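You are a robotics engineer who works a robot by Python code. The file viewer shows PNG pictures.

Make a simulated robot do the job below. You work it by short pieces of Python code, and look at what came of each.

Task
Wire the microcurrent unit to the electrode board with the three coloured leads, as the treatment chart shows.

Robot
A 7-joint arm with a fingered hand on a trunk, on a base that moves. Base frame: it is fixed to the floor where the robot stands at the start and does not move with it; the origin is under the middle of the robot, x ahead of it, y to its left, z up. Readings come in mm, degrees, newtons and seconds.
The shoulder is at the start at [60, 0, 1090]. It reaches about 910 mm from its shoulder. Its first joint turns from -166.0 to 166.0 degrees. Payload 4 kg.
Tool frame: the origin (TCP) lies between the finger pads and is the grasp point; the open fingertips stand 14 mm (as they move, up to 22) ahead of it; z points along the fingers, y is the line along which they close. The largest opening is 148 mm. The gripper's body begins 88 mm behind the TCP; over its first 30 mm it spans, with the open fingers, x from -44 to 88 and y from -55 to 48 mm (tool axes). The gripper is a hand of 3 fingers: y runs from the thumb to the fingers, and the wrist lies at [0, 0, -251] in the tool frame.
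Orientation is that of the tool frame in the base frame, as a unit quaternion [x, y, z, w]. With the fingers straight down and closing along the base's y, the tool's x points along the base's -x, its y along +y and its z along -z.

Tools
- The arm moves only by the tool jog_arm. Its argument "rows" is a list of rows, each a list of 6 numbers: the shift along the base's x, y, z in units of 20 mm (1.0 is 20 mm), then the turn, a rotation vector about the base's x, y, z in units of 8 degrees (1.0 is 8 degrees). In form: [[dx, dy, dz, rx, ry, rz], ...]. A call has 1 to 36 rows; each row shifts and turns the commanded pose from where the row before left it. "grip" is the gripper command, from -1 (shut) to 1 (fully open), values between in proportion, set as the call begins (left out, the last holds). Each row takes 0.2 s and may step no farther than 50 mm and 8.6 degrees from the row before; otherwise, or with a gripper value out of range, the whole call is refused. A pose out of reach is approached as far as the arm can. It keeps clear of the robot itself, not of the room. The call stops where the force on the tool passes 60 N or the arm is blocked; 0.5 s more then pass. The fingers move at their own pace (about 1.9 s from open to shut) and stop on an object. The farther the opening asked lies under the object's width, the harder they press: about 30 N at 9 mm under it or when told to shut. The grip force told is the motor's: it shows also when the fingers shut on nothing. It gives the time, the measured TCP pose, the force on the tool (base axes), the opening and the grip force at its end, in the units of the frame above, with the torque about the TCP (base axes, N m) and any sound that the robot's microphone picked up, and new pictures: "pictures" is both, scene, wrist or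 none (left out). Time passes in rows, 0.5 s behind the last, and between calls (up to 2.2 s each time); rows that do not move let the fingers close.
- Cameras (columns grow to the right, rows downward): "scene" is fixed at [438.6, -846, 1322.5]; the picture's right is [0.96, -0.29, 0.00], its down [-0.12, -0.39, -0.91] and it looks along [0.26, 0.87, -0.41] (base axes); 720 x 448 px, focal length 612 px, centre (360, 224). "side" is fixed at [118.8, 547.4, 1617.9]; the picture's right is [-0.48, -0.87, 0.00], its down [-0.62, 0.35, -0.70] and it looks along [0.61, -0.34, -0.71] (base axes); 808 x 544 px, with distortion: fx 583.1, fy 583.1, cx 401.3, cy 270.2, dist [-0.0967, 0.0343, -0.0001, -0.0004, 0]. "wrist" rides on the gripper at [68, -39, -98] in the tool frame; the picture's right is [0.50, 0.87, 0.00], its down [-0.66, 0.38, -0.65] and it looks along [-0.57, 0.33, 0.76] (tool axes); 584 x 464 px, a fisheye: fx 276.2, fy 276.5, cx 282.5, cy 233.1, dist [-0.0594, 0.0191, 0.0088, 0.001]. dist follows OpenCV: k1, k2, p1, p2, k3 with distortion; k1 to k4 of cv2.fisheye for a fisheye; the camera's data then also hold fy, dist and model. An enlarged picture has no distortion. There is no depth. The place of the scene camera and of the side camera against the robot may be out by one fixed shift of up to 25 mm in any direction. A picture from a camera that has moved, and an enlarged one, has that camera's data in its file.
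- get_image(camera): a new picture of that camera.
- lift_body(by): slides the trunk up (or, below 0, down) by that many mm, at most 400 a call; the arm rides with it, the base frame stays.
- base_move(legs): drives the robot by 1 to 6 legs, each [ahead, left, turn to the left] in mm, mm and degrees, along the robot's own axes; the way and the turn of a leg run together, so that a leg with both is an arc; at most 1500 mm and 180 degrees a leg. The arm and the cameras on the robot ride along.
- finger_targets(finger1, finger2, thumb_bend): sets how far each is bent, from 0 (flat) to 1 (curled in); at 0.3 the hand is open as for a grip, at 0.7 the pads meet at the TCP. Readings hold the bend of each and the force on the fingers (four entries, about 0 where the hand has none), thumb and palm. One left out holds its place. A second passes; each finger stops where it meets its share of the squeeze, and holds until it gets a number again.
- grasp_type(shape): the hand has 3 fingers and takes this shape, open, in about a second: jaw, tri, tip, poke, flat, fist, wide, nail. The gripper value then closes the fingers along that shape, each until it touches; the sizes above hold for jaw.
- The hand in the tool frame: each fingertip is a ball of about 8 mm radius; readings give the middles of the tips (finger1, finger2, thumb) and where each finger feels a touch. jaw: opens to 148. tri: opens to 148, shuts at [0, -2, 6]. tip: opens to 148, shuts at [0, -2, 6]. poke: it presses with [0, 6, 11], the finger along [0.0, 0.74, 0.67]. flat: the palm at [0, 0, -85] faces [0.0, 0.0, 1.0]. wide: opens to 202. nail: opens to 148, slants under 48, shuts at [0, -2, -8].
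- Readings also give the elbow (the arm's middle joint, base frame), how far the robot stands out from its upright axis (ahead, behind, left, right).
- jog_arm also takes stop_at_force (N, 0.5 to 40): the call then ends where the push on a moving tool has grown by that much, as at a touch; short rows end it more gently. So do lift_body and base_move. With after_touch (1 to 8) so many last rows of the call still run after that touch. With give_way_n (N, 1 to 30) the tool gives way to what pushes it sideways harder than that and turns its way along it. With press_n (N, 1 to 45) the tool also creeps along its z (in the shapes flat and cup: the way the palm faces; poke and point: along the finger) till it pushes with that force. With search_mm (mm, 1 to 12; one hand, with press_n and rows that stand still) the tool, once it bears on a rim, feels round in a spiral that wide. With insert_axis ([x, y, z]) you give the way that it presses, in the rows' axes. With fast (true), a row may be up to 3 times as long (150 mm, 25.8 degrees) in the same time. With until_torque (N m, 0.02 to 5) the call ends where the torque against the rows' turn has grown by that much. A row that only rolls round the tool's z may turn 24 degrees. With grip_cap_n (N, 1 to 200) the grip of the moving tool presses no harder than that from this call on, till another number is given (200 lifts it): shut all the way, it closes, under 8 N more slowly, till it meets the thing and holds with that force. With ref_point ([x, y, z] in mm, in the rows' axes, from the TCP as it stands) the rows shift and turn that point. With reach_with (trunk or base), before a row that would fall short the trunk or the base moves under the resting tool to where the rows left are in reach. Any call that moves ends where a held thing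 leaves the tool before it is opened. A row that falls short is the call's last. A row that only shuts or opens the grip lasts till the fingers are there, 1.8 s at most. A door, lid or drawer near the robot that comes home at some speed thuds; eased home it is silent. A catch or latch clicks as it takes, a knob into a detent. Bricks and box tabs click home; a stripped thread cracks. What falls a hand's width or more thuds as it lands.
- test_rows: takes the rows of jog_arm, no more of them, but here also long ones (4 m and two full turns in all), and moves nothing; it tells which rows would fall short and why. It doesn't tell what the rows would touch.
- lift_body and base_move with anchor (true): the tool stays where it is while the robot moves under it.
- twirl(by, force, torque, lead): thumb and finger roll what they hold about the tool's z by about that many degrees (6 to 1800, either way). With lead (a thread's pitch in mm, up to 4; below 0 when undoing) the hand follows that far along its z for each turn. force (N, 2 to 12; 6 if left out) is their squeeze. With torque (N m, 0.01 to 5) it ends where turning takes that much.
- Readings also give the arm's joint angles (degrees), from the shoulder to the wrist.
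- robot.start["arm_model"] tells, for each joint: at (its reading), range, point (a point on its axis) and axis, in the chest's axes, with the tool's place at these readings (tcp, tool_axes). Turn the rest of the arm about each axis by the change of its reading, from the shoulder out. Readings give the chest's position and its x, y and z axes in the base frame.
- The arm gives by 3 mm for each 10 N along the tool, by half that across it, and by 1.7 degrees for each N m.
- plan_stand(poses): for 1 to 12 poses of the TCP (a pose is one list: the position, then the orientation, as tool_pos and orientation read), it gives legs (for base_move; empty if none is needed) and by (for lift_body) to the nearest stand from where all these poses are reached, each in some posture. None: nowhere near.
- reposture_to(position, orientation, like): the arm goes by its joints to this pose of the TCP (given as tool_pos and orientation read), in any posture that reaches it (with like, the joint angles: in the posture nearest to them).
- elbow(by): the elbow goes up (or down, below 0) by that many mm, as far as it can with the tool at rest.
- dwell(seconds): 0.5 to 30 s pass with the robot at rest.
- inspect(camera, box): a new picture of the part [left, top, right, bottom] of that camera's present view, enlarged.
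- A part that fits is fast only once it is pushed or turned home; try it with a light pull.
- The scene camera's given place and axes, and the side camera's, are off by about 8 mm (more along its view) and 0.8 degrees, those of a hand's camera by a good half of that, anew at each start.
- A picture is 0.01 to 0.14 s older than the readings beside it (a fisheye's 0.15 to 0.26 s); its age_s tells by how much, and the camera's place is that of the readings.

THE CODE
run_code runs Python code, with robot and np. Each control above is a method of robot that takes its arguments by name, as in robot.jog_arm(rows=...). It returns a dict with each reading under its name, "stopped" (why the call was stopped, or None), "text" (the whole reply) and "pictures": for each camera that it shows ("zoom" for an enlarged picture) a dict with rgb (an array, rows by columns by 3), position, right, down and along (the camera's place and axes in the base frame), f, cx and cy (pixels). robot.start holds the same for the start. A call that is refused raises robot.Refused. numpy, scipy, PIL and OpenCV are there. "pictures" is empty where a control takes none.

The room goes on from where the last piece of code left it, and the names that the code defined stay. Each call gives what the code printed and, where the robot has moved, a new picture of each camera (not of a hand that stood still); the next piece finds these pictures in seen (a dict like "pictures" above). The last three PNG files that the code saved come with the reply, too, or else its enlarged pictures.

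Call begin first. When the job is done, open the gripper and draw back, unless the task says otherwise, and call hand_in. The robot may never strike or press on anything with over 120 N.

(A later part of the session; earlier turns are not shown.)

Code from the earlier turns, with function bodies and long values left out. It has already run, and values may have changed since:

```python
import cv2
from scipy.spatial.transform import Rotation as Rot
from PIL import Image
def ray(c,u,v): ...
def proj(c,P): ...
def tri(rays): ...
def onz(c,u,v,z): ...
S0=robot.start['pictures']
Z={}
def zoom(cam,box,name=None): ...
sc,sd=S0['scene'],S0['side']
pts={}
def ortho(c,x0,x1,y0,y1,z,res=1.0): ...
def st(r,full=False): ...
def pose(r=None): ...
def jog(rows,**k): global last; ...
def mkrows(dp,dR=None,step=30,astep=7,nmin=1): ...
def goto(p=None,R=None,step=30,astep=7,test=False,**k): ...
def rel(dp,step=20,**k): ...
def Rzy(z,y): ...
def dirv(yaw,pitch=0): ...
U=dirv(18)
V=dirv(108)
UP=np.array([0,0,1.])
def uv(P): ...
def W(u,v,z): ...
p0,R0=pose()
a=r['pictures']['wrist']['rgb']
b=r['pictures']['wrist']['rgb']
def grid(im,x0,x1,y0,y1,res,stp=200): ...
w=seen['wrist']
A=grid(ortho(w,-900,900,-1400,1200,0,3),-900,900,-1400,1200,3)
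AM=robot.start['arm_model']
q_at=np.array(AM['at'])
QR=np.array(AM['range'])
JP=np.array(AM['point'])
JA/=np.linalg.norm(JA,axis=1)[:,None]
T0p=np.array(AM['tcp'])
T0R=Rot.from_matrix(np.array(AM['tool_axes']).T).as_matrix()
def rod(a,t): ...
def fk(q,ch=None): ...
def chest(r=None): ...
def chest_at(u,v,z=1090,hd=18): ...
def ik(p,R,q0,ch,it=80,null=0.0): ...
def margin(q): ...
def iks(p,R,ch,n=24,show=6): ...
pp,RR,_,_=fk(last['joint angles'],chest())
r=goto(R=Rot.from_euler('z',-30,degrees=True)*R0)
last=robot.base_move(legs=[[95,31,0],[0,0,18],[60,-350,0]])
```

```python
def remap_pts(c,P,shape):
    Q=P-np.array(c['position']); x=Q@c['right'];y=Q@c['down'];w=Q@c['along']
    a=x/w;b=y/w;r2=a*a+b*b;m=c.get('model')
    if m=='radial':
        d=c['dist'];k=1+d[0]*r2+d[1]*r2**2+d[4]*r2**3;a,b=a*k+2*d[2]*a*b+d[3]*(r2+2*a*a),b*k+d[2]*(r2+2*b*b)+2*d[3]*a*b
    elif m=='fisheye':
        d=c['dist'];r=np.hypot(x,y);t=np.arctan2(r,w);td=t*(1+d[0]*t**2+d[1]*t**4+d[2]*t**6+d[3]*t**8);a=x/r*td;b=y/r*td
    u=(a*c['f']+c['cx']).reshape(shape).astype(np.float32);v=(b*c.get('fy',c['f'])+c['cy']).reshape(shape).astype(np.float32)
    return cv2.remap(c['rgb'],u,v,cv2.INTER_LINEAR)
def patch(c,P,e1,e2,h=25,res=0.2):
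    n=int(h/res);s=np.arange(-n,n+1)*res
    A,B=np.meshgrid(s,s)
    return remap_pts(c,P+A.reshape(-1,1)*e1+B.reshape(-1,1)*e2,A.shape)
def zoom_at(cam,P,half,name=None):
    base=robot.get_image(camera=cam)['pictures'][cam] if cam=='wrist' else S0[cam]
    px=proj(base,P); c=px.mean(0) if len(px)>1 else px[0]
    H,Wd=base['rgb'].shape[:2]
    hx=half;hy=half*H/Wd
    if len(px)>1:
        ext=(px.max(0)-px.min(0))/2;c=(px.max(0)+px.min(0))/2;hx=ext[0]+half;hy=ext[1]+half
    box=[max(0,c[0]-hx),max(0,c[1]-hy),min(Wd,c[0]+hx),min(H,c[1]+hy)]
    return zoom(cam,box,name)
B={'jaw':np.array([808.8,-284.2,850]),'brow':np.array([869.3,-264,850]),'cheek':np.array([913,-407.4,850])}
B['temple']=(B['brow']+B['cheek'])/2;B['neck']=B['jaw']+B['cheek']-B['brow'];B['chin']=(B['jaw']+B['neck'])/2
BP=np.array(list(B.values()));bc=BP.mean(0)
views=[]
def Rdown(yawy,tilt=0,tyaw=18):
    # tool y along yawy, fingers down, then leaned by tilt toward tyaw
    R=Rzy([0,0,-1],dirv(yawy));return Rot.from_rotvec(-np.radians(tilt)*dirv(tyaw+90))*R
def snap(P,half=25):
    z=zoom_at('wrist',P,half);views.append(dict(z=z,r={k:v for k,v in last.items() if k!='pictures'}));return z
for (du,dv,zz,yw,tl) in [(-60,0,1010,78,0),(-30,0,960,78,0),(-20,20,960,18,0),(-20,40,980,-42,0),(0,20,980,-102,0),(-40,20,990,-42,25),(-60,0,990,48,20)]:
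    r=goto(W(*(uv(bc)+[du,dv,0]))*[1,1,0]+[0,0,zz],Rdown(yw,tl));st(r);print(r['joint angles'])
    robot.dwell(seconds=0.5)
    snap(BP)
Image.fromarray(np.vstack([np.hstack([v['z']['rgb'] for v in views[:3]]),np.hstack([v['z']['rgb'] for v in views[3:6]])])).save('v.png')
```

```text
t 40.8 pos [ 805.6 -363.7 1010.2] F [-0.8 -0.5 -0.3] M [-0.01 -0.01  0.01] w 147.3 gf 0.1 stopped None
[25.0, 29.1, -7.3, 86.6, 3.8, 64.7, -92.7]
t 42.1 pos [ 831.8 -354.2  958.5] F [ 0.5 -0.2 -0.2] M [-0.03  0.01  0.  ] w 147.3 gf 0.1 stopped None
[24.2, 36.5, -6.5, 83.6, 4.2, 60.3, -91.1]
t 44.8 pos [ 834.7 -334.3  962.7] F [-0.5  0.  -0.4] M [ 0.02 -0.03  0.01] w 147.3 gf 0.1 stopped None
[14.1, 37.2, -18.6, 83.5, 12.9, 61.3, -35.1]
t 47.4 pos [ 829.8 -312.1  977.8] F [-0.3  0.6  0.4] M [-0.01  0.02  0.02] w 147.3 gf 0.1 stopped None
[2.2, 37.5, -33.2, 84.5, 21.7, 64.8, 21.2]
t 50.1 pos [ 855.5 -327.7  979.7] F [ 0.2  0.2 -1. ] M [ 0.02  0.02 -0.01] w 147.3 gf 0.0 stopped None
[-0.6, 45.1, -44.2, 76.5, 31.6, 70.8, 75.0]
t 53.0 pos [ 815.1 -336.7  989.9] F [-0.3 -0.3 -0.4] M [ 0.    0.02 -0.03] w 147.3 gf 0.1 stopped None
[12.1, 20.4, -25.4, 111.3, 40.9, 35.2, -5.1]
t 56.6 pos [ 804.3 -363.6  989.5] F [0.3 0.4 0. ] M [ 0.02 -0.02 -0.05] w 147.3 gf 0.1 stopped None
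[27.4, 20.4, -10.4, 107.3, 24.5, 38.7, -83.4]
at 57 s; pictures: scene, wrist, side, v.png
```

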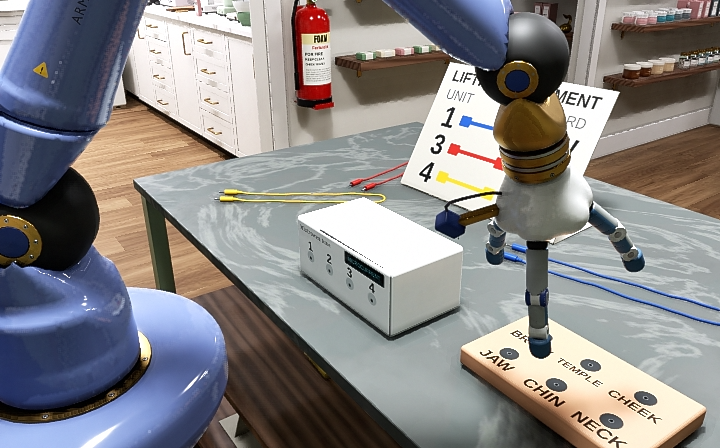

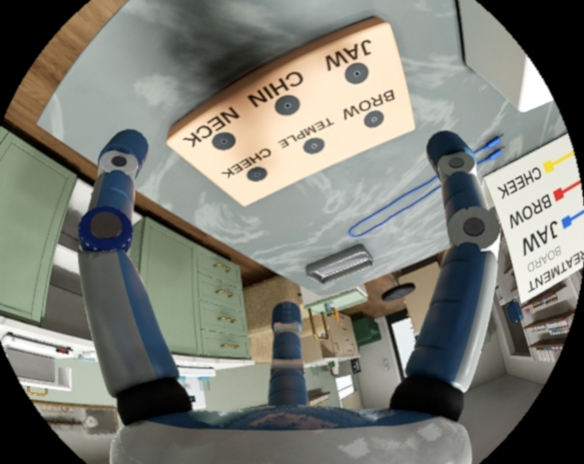

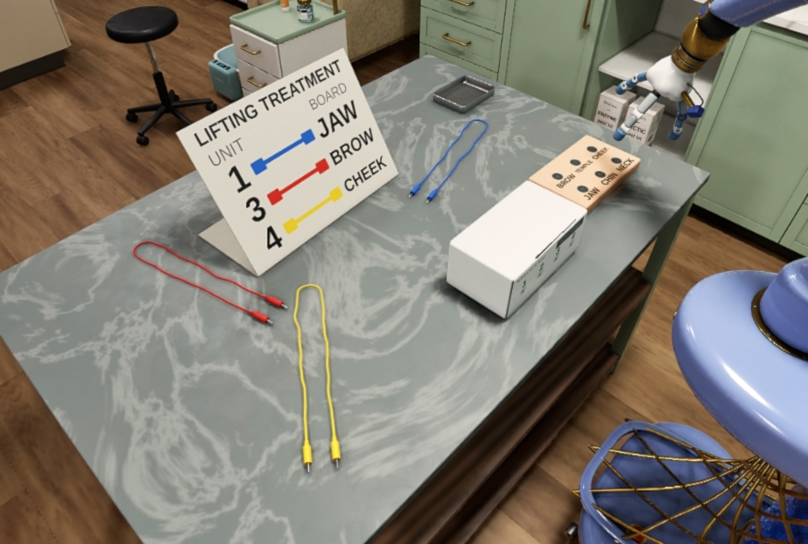

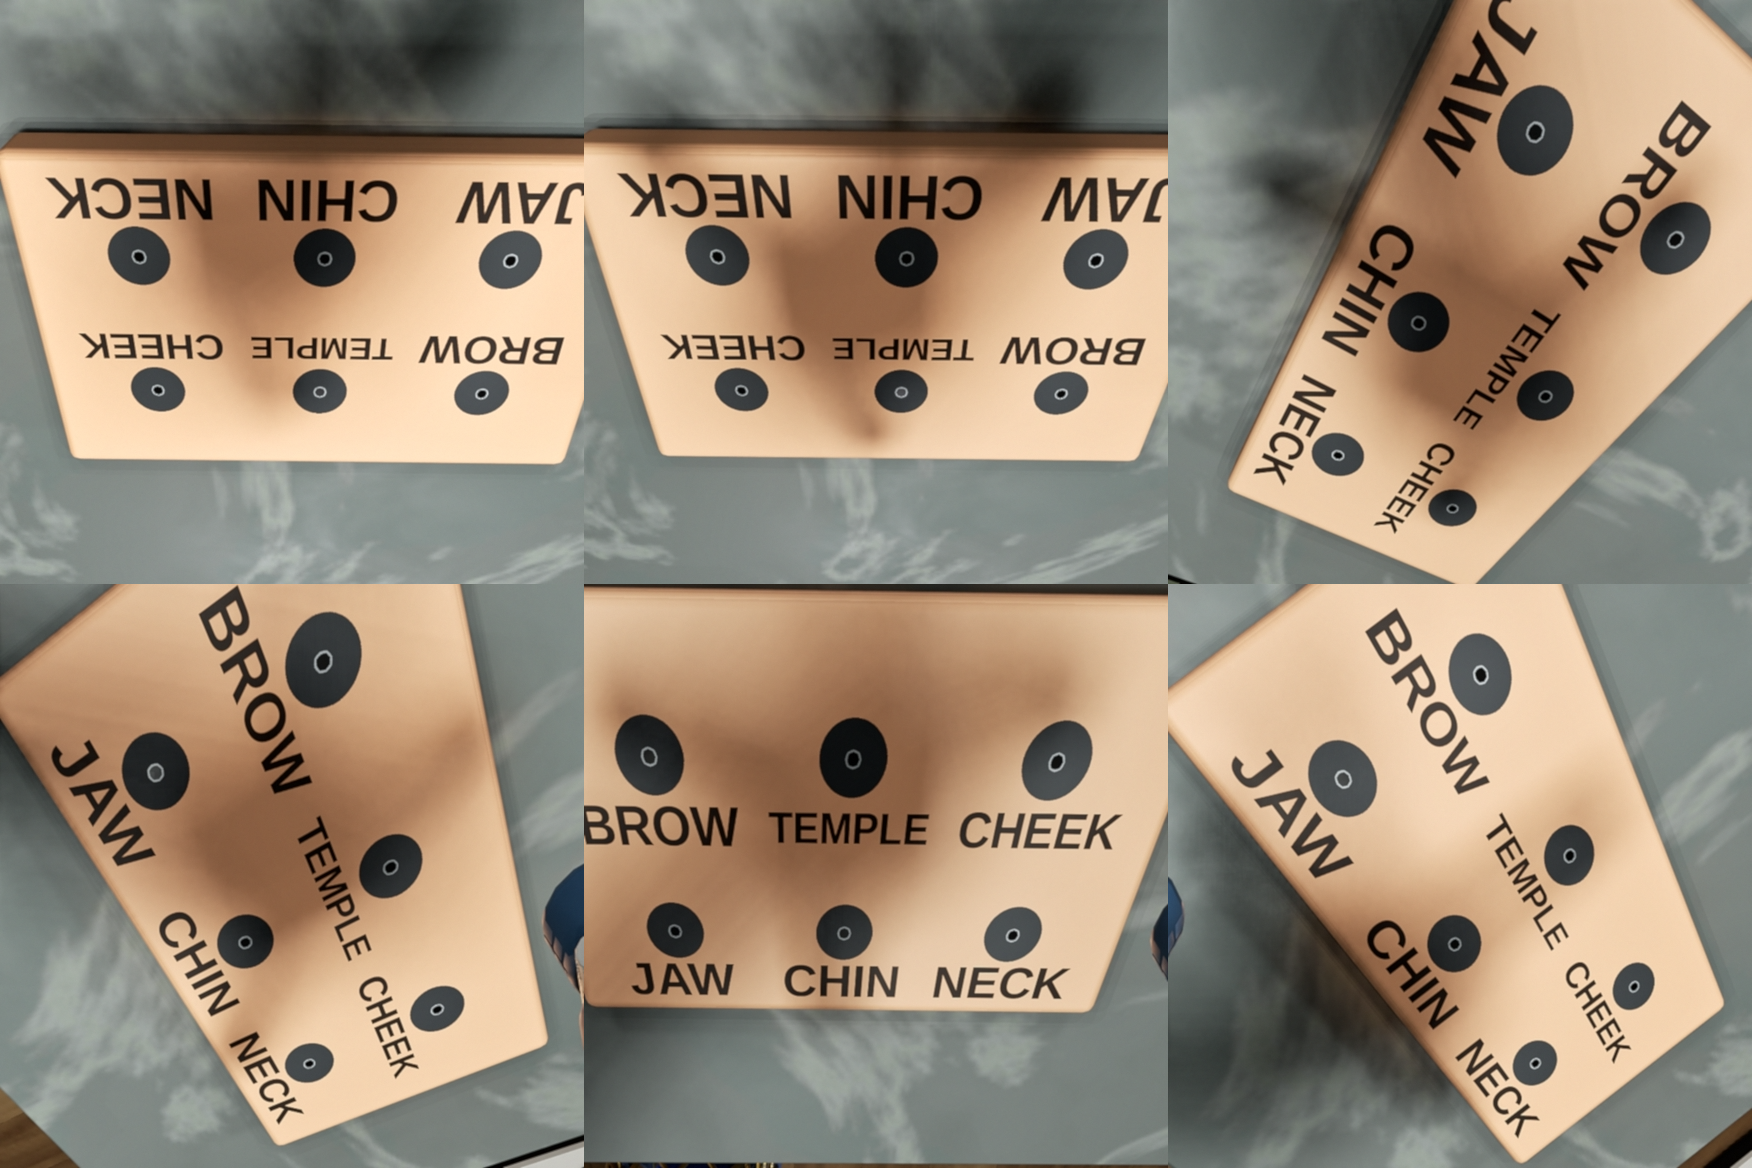

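```python
SP=np.array([pts[k] for k in ['s1','s2','s3','s4']])
nb=len(views)
r=goto(W(600,-450,1020),Rdown(78,10))
for (u_,v_,zz,yw,tl) in [(540,-330,980,98,10),(510,-250,965,78,15),(510,-170,965,48,15),(500,-200,975,108,5),(490,-290,960,78,0)]:
    r=goto(W(u_,v_,zz),Rdown(yw,tl));st(r);print(r['joint angles'])
    robot.dwell(seconds=0.5)
    snap(SP)
Image.fromarray(np.vstack([np.hstack([v['z']['rgb'] for v in views[nb:nb+3]]),np.hstack([v['z']['rgb'] for v in views[nb+2:nb+5]])])).save('v.png')
```

```text
t 60.2 pos [ 615.8 -143.6  982. ] F [0.  0.5 0.1] M [0.   0.   0.03] w 147.3 gf 0.0 stopped None
[2.4, -2.4, 5.9, 136.5, -1.4, 35.8, -74.9]
t 61.8 pos [562.  -82.6 968.5] F [-0.4  0.1  0.3] M [ 0.03 -0.02 -0.05] w 147.3 gf 0.1 stopped None
[-2.5, -5.8, 18.8, 144.0, -8.4, 27.8, -31.1]
t 63.7 pos [535.2  -3.5 963.5] F [0.8 0.6 0.1] M [-0.05 -0.01  0.01] w 147.3 gf 0.1 stopped None
[-7.3, 1.7, 30.3, 137.3, -19.2, 30.6, 23.4]
t 66.4 pos [539.7 -37.2 975.9] F [-0.3 -0.1  0.3] M [ 0.   -0.02  0.  ] w 147.3 gf 0.1 stopped None
[-1.4, 1.2, 27.1, 133.4, -4.5, 41.0, -57.8]
t 68.3 pos [ 553.8 -121.7  958. ] F [ 0.7 -0.9  0.5] M [-0.02  0.01 -0.01] w 147.3 gf 0.0 stopped None
[6.8, 0.1, 18.2, 138.3, 0.4, 41.8, -48.6]
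at 69 s; pictures: scene, wrist, side, v.png
```

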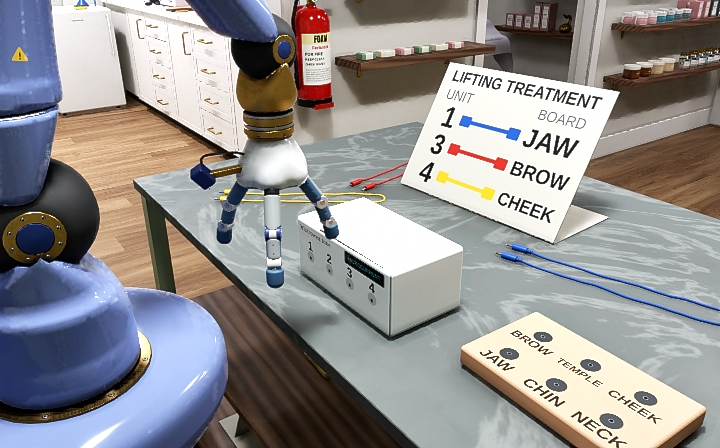

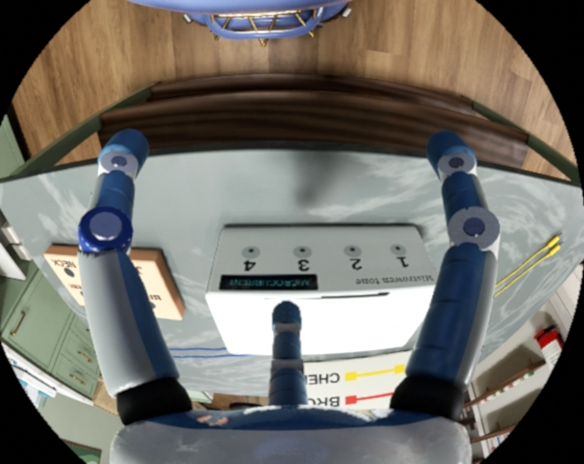

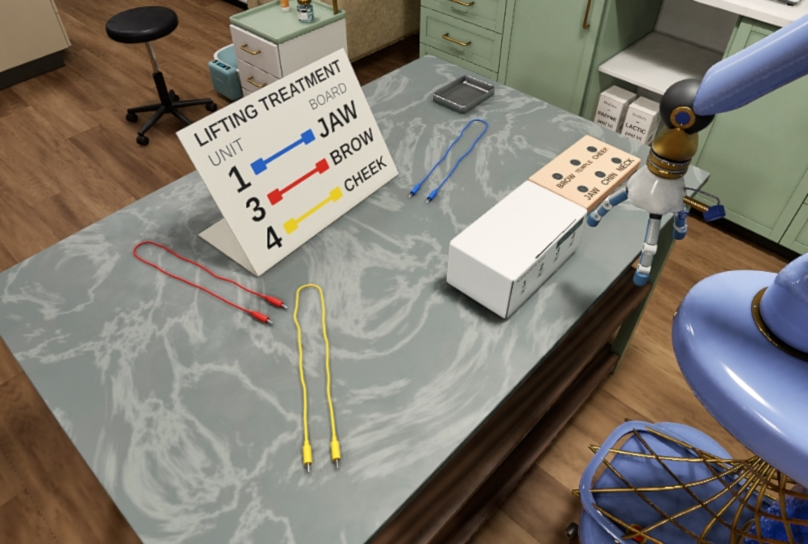

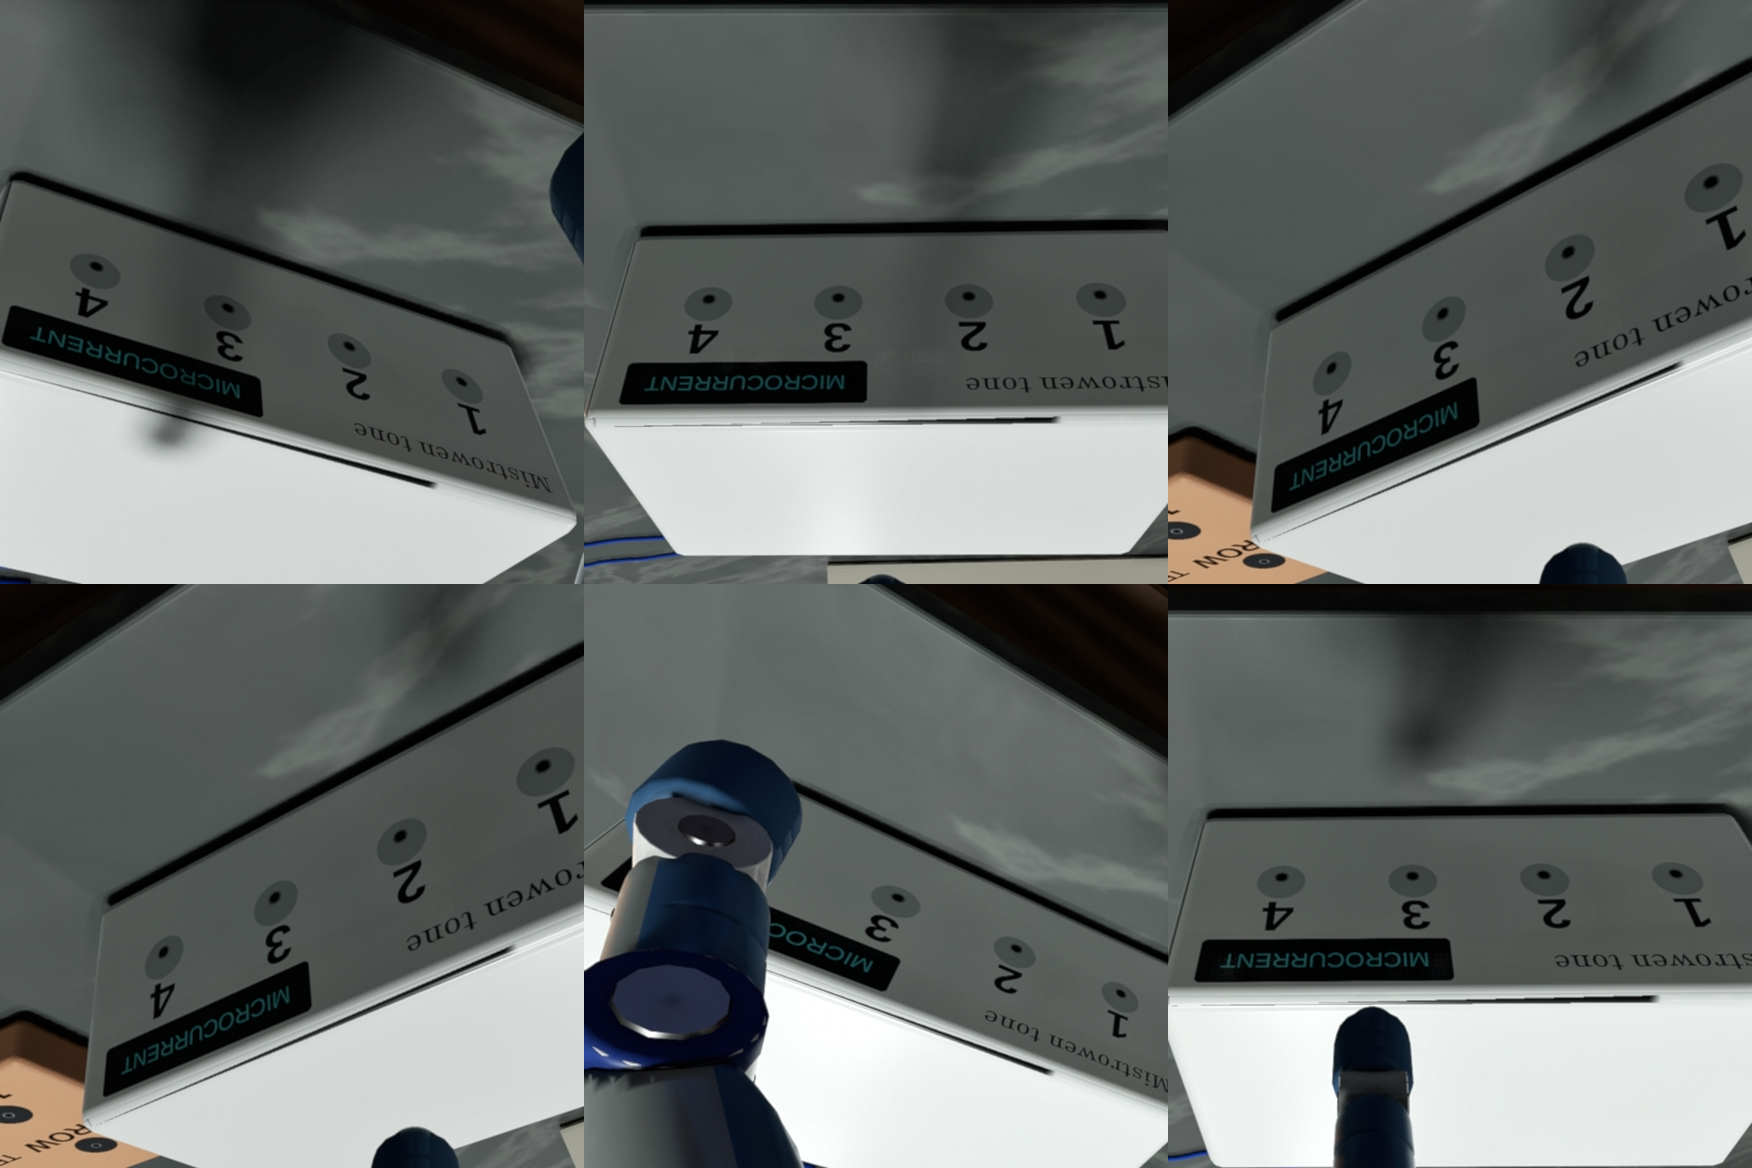

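```python
from scipy.optimize import least_squares
from scipy import ndimage as ndi
def det_board(c,P,h=40,res=0.2):
    im=patch(c,P,U,V,h,res).astype(float)
    m=((im[...,0]-im[...,2])<25)&(im.sum(2)>3)
    m=ndi.binary_fill_holes(ndi.binary_closing(m,iterations=2));m=ndi.binary_opening(m,structure=cv2.getStructuringElement(2,(41,41)))
    lab,n=ndi.label(m);best=None
    for i in range(1,n+1):
        yy,xx=np.nonzero(lab==i);A=len(xx)*res*res;ev=np.linalg.eigvalsh(np.cov(xx,yy))
        if 350<A<900 and ev[1]/ev[0]<1.15:
            d=np.array([xx.mean(),yy.mean()])*res-int(h/res)*res
            if best is None or np.hypot(*d)<np.hypot(*best[0]): best=(d,A)
    if best is None: return None
    return proj(c,P+best[0][0]*U+best[0][1]*V)[0],best
def det_unit(c,P,h=22,res=0.1):
    im=patch(c,P,V,UP,h,res).astype(float).mean(2);bg=np.median(im[im>0])
    m=(im<bg*0.42)&(im>0);m=ndi.binary_fill_holes(m);lab,n=ndi.label(m);best=None
    for i in range(1,n+1):
        yy,xx=np.nonzero(lab==i);A=len(xx)*res*res
        if not 8<A<45: continue
        ev=np.linalg.eigvalsh(np.cov(xx,yy))
        if ev[1]/ev[0]<2.2 and A>0.85*4*np.pi*np.sqrt(ev[0]*ev[1])*res*res:
            d=np.array([xx.mean(),yy.mean()])*res-int(h/res)*res
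            if best is None or np.hypot(*d)<np.hypot(*best[0]): best=(d,A)
    if best is None: return None
    return proj(c,P+best[0][0]*V+best[0][1]*UP)[0],best
Z['scene_board']=zoom('scene',[480,310,680,440])
names=list(B.keys())+['s1','s2','s3','s4'];P0=np.vstack([BP,SP])
cams=[v['z'] for v in views]+[Z['scene_board'],Z['scene_unit'],Z['side_board'],Z['side_unit']]
kind=['wrist']*len(views)+['scene','scene','side','side']
isb=[True]*nb+[False]*(len(views)-nb)+[True,False,True,False]
obs=[]
for i,c in enumerate(cams):
    s=''
    for j in (range(6) if isb[i] else range(6,10)):
        d=(det_board if isb[i] else det_unit)(c,P0[j])
        if d is not None: obs.append((i,j,d[0])); s+=f' {names[j]} {d[1][0].round(1)} A{d[1][1]:.0f};'
    print(i,kind[i],s)
for v in views[:3]:
    p,R=pose(v['r']);c=v['z'];print(R.inv().apply(c['position']-p),R.inv().apply(c['along']).round(4)*100,R.inv().apply(c['right']).round(4)*100)
```

```text
0 wrist  jaw [8.8 6.1] A398; brow [4.8 4.9] A394; cheek [ 6.2 16.3] A383; temple [ 5.5 10.6] A383; neck [10.3 17.1] A389; chin [ 9.6 11.5] A388;
1 wrist  jaw [8.6 3.3] A382; brow [3.4 2. ] A378; cheek [ 4.7 16.2] A366; temple [4.1 9.1] A364; neck [10. 17.] A375; chin [ 9.3 10.1] A376;
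2 wrist  jaw [15.5  8.9] A397; brow [11.5  7.8] A394; cheek [12.1 20.9] A366; temple [11.7 14.1] A377; neck [16.6 22. ] A380; chin [16.1 15.2] A384;
3 wrist  jaw [20.4  9. ] A393; brow [16.5  8. ] A399; cheek [18.2 20.3] A386; temple [17.4 14. ] A389; neck [22.3 21.6] A382; chin [21.3 15.1] A382;
4 wrist  jaw [23.1  1.1] A384; brow [18.9  0.4] A396; cheek [20.6 11.6] A404; temple [19.8  6.1] A398; neck [24.5 12.8] A401; chin [23.8  7.1] A388;
5 wrist  jaw [17.2  5.7] A405; brow [13.9  4.7] A411; cheek [15.5 15.7] A393; temple [14.7 10.1] A394; neck [19. 17.] A392; chin [18.1 11.2] A388;
6 wrist  jaw [6.8 5.7] A393; brow [2.  4.8] A386; cheek [ 3.1 18.1] A360; temple [ 2.6 11.3] A379; neck [ 8.1 18.6] A372; chin [ 7.5 12. ] A382;
7 wrist  s1 [-8.   5.3] A16; s2 [-2.7  5.4] A15; s3 [3.6 5.6] A16; s4 [10.   5.2] A16;
8 wrist  s1 [ 3.  -0.2] A16; s2 [ 7.3 -0.3] A16; s3 [12.7 -0.2] A16; s4 [18.1 -0.9] A16;
9 wrist  s1 [12.9  0.4] A16; s2 [17.8  0.1] A16;
10 wrist  s1 [5.  2.3] A15; s2 [9.9 2.6] A15; s3 [15.7  3.1] A15;
11 wrist  s1 [2.2 1. ] A16; s2 [6.5 0.8] A16; s3 [11.7  0.7] A16; s4 [16.8 -0. ] A16;
12 scene  jaw [-1.  -0.4] A482; brow [ 0.3 -0.8] A469; cheek [2.9 0.3] A490; temple [ 1.6 -0.2] A485; neck [1.5 0.8] A488; chin [0.2 0.2] A484;
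13 scene  s1 [ 1.3 -1. ] A20; s2 [ 0.3 -0.5] A19; s3 [0.5 0.1] A20; s4 [ 0.3 -0. ] A20;
14 side  jaw [-2.1  2. ] A448; brow [-1.   0.5] A447; cheek [-0.  -0.3] A443; temple [-0.5  0.1] A443; neck [-1.2  1.2] A445; chin [-1.7  1.6] A447;
15 side  s2 [-0.1  0.7] A9; s3 [0.  0.5] A9;
[ 68.49 -37.93 -97.1 ] [-56.62  32.4   75.79] [50.14 86.53  0.48]
[ 67.86 -39.53 -97.04] [-56.68  32.5   75.7 ] [50.01 86.6   0.26]
[ 68.91 -38.38 -97.71] [-56.68  32.77  75.58] [49.95 86.63 -0.08]
at 69 s; pictures: 090_zoom.png
```

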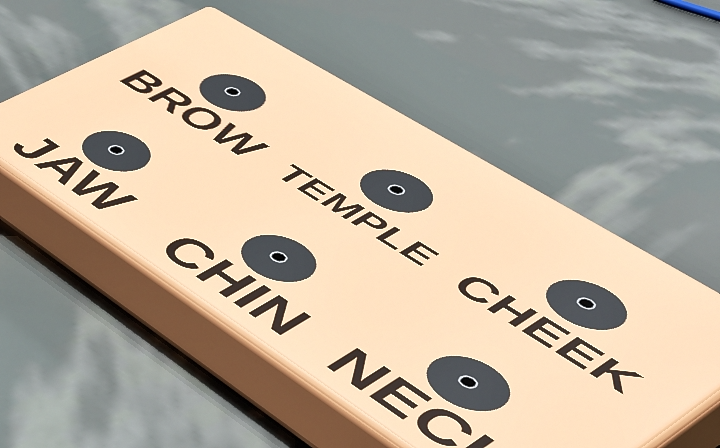

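```python
def camR(c):
    M=np.stack([c['right'],c['down'],c['along']],1);u_,s_,vt=np.linalg.svd(M);return u_@vt
def corr(c,x):
    R=camR(c);R2=R@Rot.from_rotvec(np.radians(x[3:6])).as_matrix()
    d=dict(c);d['position']=np.array(c['position'])+R@x[:3];d['right'],d['down'],d['along']=R2.T;return d
def pin(c,P):
    Q=P-c['position'];return np.array([Q@c['right'],Q@c['down']])/(Q@c['along'])*c['f']+[c['cx'],c['cy']]
nv=len(views)
def ba(sp,sa):
    def res(x,raw=False):
        X={'wrist':x[0:6],'scene':x[6:12],'side':x[12:18]};P=x[18:48].reshape(10,3);N=x[48:].reshape(nv,6)
        cc=[corr(corr(c,N[i]) if i<nv else c,X[kind[i]]) for i,c in enumerate(cams)]
        e=np.array([pin(cc[i],P[j])-px for i,j,px in obs])
        if raw: return e
        return np.r_[e.ravel()/0.5,x[0:3]/4,x[3:6]/0.5,x[6:9]/20,x[9:12]/0.8,x[12:15]/20,x[15:18]/0.8,(N[:,:3]/sp).ravel(),(N[:,3:]/sa).ravel()]
    s=least_squares(res,np.r_[np.zeros(18),P0.ravel(),np.zeros(nv*6)])
    e=res(s.x,True);print('rms px',np.sqrt((e**2).mean()),'cost',s.cost,'N',s.x[48:].reshape(nv,6).std(0))
    print(s.x[:18].reshape(3,6));sdv=np.sqrt(np.diag(np.linalg.inv(s.jac.T@s.jac)));print('sd',sdv[:6],sdv[18:21])
    return s
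s=ba(0.02,0.005)
s=ba(0.5,0.1)
PP=s.x[18:48].reshape(10,3)
for n,p in zip(names,PP): print(n,p,uv(p))
```

```text
rms px 1.0594624767548992 cost 377.4557079014056 N [0.02 0.02 0.   0.   0.01 0.  ]
[[  0.64   0.87  -3.8   -0.02  -0.8    0.09]
 [  1.14  -0.56  15.16  -0.4    0.51   0.61]
 [-13.16   0.12   3.15  -0.38  -0.39   0.04]]
sd [0.34 0.35 0.23 0.07 0.07 0.04] [0.09 0.1  0.26]
rms px 0.11024145267587321 cost 20.131865563424224 N [0.37 0.28 0.37 0.05 0.07 0.04]
[[ -1.31  -1.9   -4.22  -0.59  -0.28  -0.06]
 [  6.37   3.14  15.45  -0.17   0.16   0.53]
 [-13.11   4.78   8.56  -0.18  -0.33  -0.1 ]]
sd [0.6  0.96 1.04 0.12 0.13 0.1 ] [0.32 0.29 1.27]
jaw [ 821.95 -270.73  831.89] [ 698.06 -511.48  831.89]
brow [ 884.2  -251.18  831.86] [ 763.3  -512.12  831.86]
cheek [ 929.28 -394.83  831.86] [ 761.79 -662.66  831.86]
temple [ 906.73 -322.98  831.86] [ 762.54 -587.37  831.86]
neck [ 866.99 -414.31  831.9 ] [ 696.53 -661.95  831.9 ]
chin [ 844.47 -342.52  831.89] [ 697.29 -586.71  831.89]
s1 [631.7   39.47 848.02] [ 612.98 -157.67  848.02]
s2 [649.59 -12.61 847.99] [ 613.9  -212.73  847.99]
s3 [667.48 -64.68 847.97] [ 614.82 -267.78  847.97]
s4 [ 685.27 -116.83  847.98] [ 615.63 -322.87  847.98]
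at 69 s; pictures: none, as the robot has not moved
```

```python
CAL={'wrist':s.x[0:6].copy(),'scene':s.x[6:12].copy(),'side':s.x[12:18].copy()}
SOCK={n:p.copy() for n,p in zip(names,PP)}
def getc(cam): return corr(robot.get_image(camera=cam)['pictures'][cam],CAL[cam])
def zc(cam,P,half=30):
    base=getc(cam) if cam=='wrist' else corr(S0[cam],CAL[cam])
    px=proj(base,P);H,Wd=base['rgb'].shape[:2]
    ext=(px.max(0)-px.min(0))/2;c=(px.max(0)+px.min(0))/2;hx=ext[0]+half;hy=ext[1]+half*H/Wd
    box=[max(0,c[0]-hx),max(0,c[1]-hy),min(Wd,c[0]+hx),min(H,c[1]+hy)]
    return corr(zoom(cam,box),CAL[cam])
def save(ims,name='v.png',cols=3):
    ims=[i['rgb'] if isinstance(i,dict) else i for i in ims]
    h=max(i.shape[0] for i in ims);w=max(i.shape[1] for i in ims);cols=min(cols,len(ims));rows=-(-len(ims)//cols)
    A=np.zeros((rows*h,cols*w,3),np.uint8)
    for k,i in enumerate(ims): A[k//cols*h:k//cols*h+i.shape[0],k%cols*w:k%cols*w+i.shape[1]]=i
    Image.fromarray(A).save(name)
scC,sdC=corr(sc,CAL['scene']),corr(sd,CAL['side'])
for n,a,b in [('yel1',(222,192),(308,470)),('yel2',(218,198),(337,467)),('red1',(350,184),(272,324)),('red2',(360,189),(287,308)),('blue1',(507,246),(409,198)),('blue2',(497,254),(427,202)),('chartFL',(401,183),(258,275)),('chartFR',(554,243),(398,173)),('chartTR',(620,92),(345,48))]:
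    P,e=tri([ray(scC,*a),ray(sdC,*b)]);print(n,P,uv(P),e)
for n,p in [('tblF',(365,543)),('tblFR',(710,174)),('tblBR',(428,55)),('tblL',(143,543))]: print(n,uv(onz(sdC,*p,800)))
r=goto(W(560,-290,1000),Rdown(78,0))
r=goto(W(800,-300,1000),Rdown(78,10));st(r)
r=goto(W(880,-300,900),Rdown(78,20));st(r,True)
robot.dwell(seconds=0.5)
bl=W(950,-280,807)
z1=zc('wrist',bl,50)
save([z1,zc('scene',bl,40),zc('side',bl,35)])
```

```text
yel1 [527.88 497.52 804.58] [655.78 310.05 804.58] [1.63 1.63]
yel2 [513.72 458.42 805.59] [630.24 277.23 805.59] [3.58 3.58]
red1 [815.69 448.05 805.7 ] [914.22 174.05 805.7 ] [3.69 3.69]
red2 [831.56 411.5  807.55] [918.03 134.4  807.55] [0.05 0.05]
blue1 [1008.72   59.02  801.6 ] [ 977.59 -255.58  801.6 ] [0.39 0.39]
blue2 [974.08  33.1  803.76] [ 936.63 -269.52  803.76] [0.41 0.41]
chartFL [939.45 430.22 803.56] [1026.41  118.86  803.56] [1.15 1.15]
chartFR [1096.38   38.75  804.82] [1054.69 -301.95  804.82] [0.67 0.67]
chartTR [1231.87   91.77 1065.9 ] [1199.94 -293.39 1065.9 ] [0.5 0.5]
tblF [519.97 325.53 800.  ]
tblFR [ 520.48 -820.43  800.  ]
tblBR [1416.93 -817.45  800.  ]
tblL [737.31 537.82 800.  ]
t 71.8 pos [ 853.7  -35.  1002. ] F [0.1 0.2 0.6] M [-0.03 -0.02 -0.03] w 147.3 gf 0.1 stopped None
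t 73.3 pos [929.1 -17.1 899.6] F [ 1.1 -0.5 -0.1] M [-0.01  0.   -0.01] w 147.3 gf 0.1 stopped None
  bend [0.3, 0.3, 0.3] ff [0.0, 0.0, 0.0, 0.1, 0.1, 0.0] tips [[71.5, 41.1, 5.9], [-71.1, 41.0, 5.5], [0.3, -81.4, 6.2]] q [2.0, 50.4, 10.1, 72.7, -14.8, 37.7, -46.0]
at 74 s; pictures: scene, wrist, side
```

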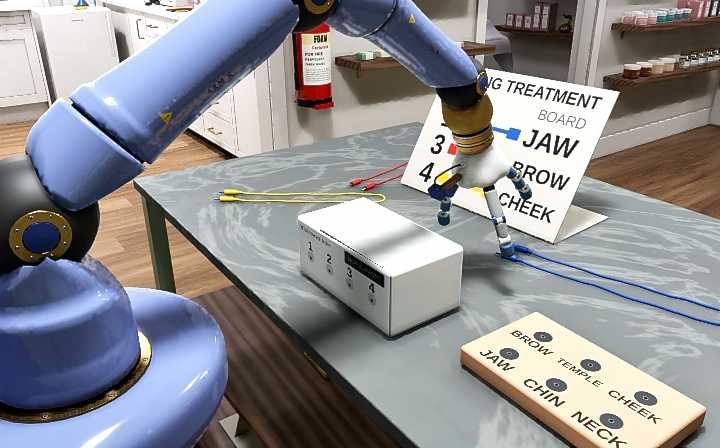

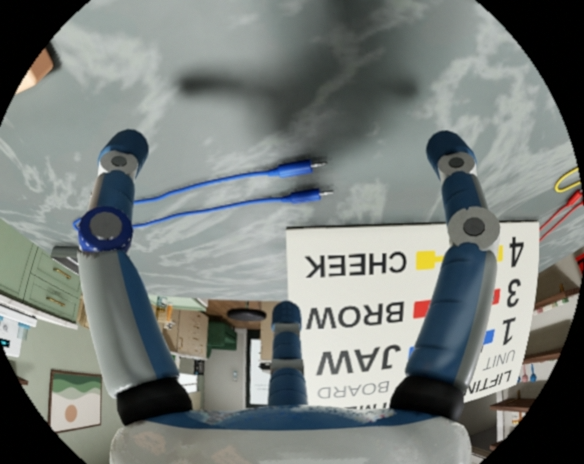

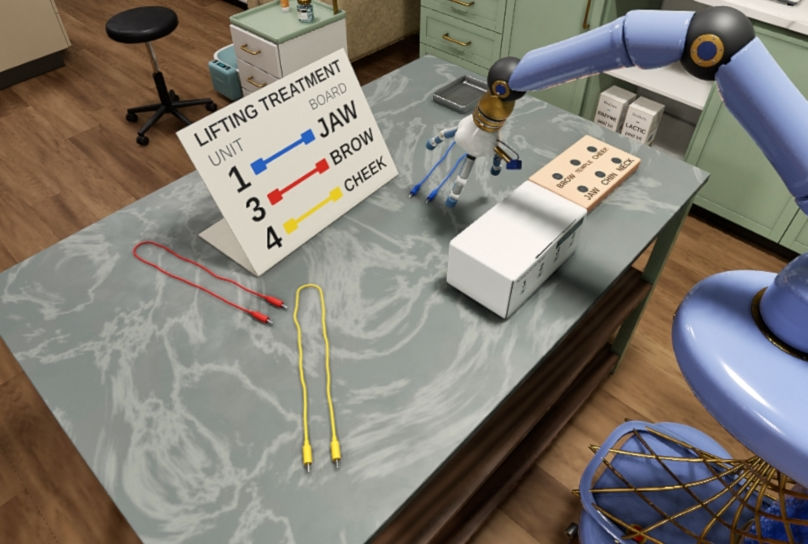

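View /workdir/runs/start0/v.png

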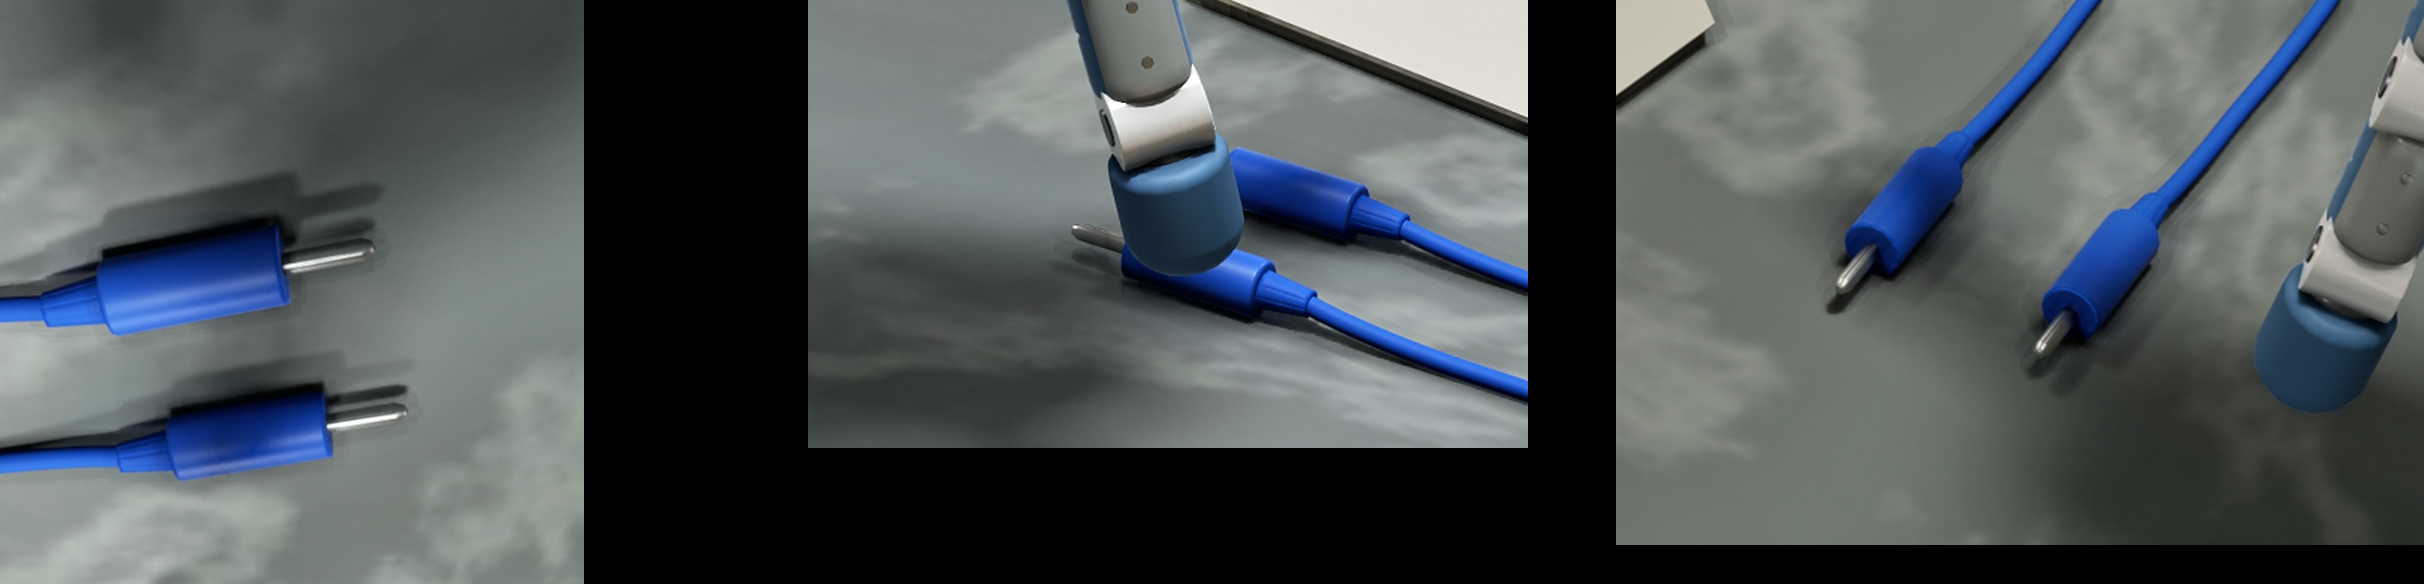

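```python
zs=zc('side',bl,35);zn=zc('scene',bl,40)
t1=tri([ray(z1,373,247),ray(zs,2039-1616,352),ray(zn,1073-808,232)]);print(t1,uv(t1[0]))
e1=tri([ray(z1,44,311),ray(zs,2161-1616,200),ray(zn,1313-808,303)]);print(e1,uv(e1[0]))
t2=tri([ray(z1,407,411),ray(zs,1840-1616,290)]);print(t2,uv(t2[0]))
zp=t1[0][2]
a=[onz(z1,*p,zp) for p in [(375,247),(285,264),(108,298),(43,311)]]
print([np.linalg.norm(x-a[0]) for x in a])
o,d1=ray(z1,190,244);o,d2=ray(z1,202,320);print('dia',np.linalg.norm(d1-d2)*np.linalg.norm((a[1]+a[2])/2-o))
print('yaw',np.degrees(np.arctan2(*(a[0]-a[3])[[1,0]])))
save([zc('side',t1[0],14),zc('scene',t1[0]-20*V,20)],cols=2)
```

```text
(array([972.25,  35.06, 805.52]), array([0.96, 0.14, 0.85])) [ 935.5  -267.1   805.52]
(array([1000.44,   -8.82,  806.49]), array([0.85, 0.47, 0.4 ])) [ 948.75 -317.54  806.49]
(array([1007.82,   58.61,  805.52]), array([0.81, 0.81])) [ 976.6  -255.69  805.52]
[np.float64(0.0), np.float64(13.796438802544516), np.float64(42.192544794317925), np.float64(53.09957710674725)]
dia 11.712174500726379
yaw 123.60077004623989
at 74 s; pictures: v.png
```

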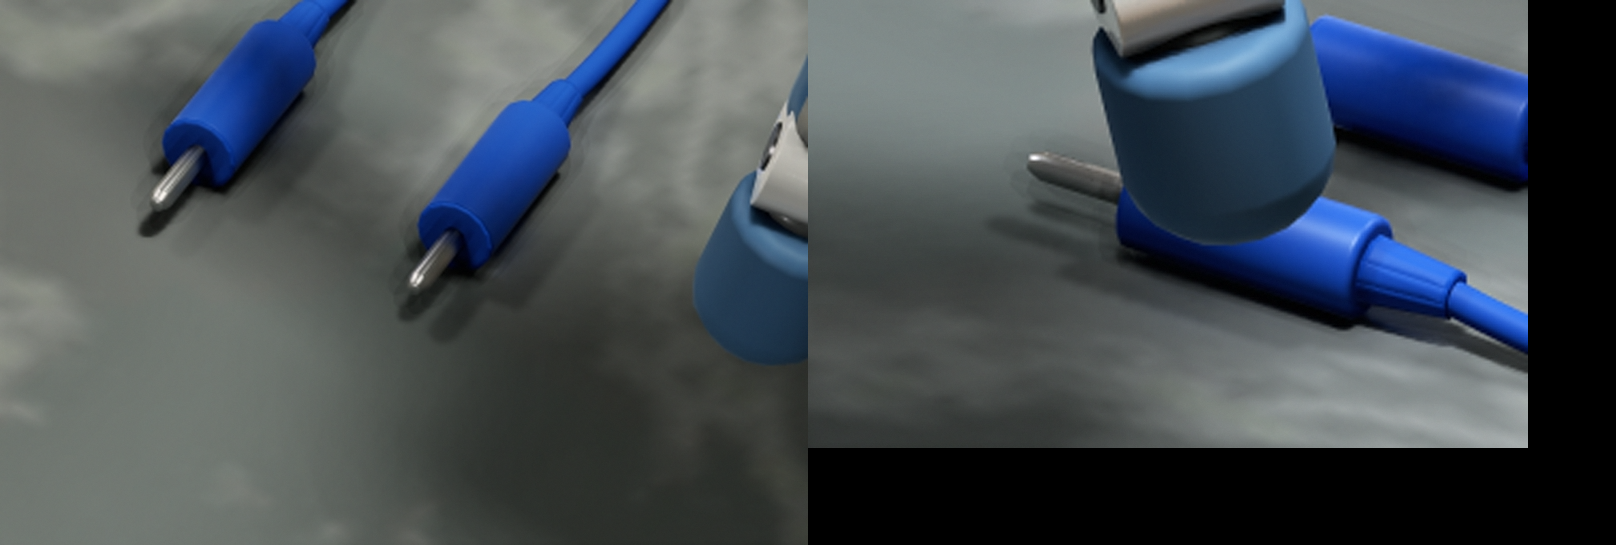

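```python
def base_to(u,v,hd=18,**k):
    global last
    c,Rm=chest();h0=np.degrees(np.arctan2(Rm[1,0],Rm[0,0]));d=Rm.T@(W(u,v,c[2])-c)
    legs=[[float(d[0]),float(d[1]),0.0]]
    if abs(hd-h0)>1.5: legs.append([0,0,float(hd-h0)])
    last=robot.base_move(legs=legs,**k);print('base',uv(chest()[0]),last['robot x, y, heading'],last['stopped']);return last
def ft(**k):
    global last
    last=robot.finger_targets(**k);print('bend',last['bend'],'ff',last['finger forces'],'tips',last['fingertips'],'gf',last['grip_force'],last['stopped']);return last
r=goto(W(800,-320,990),Rdown(64,0))
base_to(228,-335)
for b in [0.45,0.55,0.6,0.65]: ft(finger2=b,thumb_bend=b)
for b in [0.1,0.45,0.75,0.85,0.45]: ft(finger1=b)
print(last['text'])
```

```text
base [ 228.65 -334.42 1090.6 ] [318.0, -251.3, 18.3] None
bend [0.3, 0.43, 0.37] ff [0.0, 0.0, 0.0, 0.1, 0.0, 0.0] tips [[71.5, 41.1, 5.9], [-51.5, 28.6, 6.4], [-0.1, -61.7, 8.9]] gf 0.1 None
bend [0.3, 0.55, 0.55] ff [0.0, 0.0, 0.0, 0.0, 0.0, 0.1] tips [[71.5, 41.1, 5.9], [-31.2, 18.1, 6.1], [0.3, -36.0, 6.0]] gf 0.2 None
bend [0.3, 0.6, 0.59] ff [0.0, 0.0, 0.0, 0.0, 0.1, 0.0] tips [[71.5, 41.1, 5.9], [-22.7, 13.7, 6.3], [-0.4, -25.8, 6.3]] gf 0.1 None
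bend [0.3, 0.65, 0.65] ff [0.0, 0.0, 0.0, 0.0, 0.0, 0.0] tips [[71.5, 41.1, 5.9], [-14.9, 9.2, 6.1], [0.7, -17.7, 6.0]] gf 0.1 None
bend [0.1, 0.65, 0.65] ff [0.1, 0.0, 0.0, 0.1, 0.0, 0.0] tips [[90.0, 51.6, -7.3], [-14.9, 9.2, 6.1], [0.7, -17.7, 6.0]] gf 0.0 None
bend [0.42, 0.65, 0.65] ff [0.1, 0.0, 0.1, 0.0, 0.1, 0.1] tips [[52.4, 30.3, 7.0], [-14.9, 9.2, 6.1], [0.7, -17.7, 6.0]] gf 0.2 None
bend [0.71, 0.65, 0.65] ff [0.0, 0.1, 0.1, 0.0, 0.0, 0.0] tips [[6.8, 3.6, 2.2], [-14.9, 9.2, 6.1], [0.7, -17.7, 6.0]] gf 0.1 None
bend [0.85, 0.65, 0.66] ff [0.0, 0.0, 0.0, 0.0, 0.1, 0.0] tips [[-11.9, -7.3, -17.3], [-14.9, 9.2, 6.1], [0.7, -17.7, 6.0]] gf 0.0 None
bend [0.52, 0.65, 0.65] ff [0.1, 0.1, 0.0, 0.1, 0.1, 0.0] tips [[36.6, 21.2, 7.1], [-14.9, 9.2, 6.1], [0.7, -17.7, 6.0]] gf 0.0 None
time: 86.7
tool_pos: [923.6, -25.2, 989.8]
orientation: [0.22, 0.975, 0.001, 0.002]
contact_force: [0.7, 0.2, 0.5]
mean force: [0.0, 0.12, -0.03]
moment: [-0.05, -0.03, 0.0]
grip_width: 37.5
grip_force: 0.0
shape: fingers
bend: [0.52, 0.65, 0.65]
finger forces: [0.1, 0.1, 0.0, 0.1, 0.1, 0.0]
fingertips: [[36.6, 21.2, 7.1], [-14.9, 9.2, 6.1], [0.7, -17.7, 6.0]]
joint angles: [3.2, 45.1, 10.3, 62.8, -7.6, 72.4, -39.7]
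elbow: [630.1, -155.9, 1300.8]
trunk travel left (down, up): [-525.0, 65.0]
robot x, y, heading: [317.7, -251.4, 18.3]
stands out: [703.0, 329.0, 336.0, 279.0]
chest position: [320.2, -248.4, 1090.1]
chest axes: [[0.949, 0.3153, -0.0001], [-0.3153, 0.949, -0.0001], [0.0001, 0.0001, 1.0]]
at 87 s; pictures: scene, wrist, side
```

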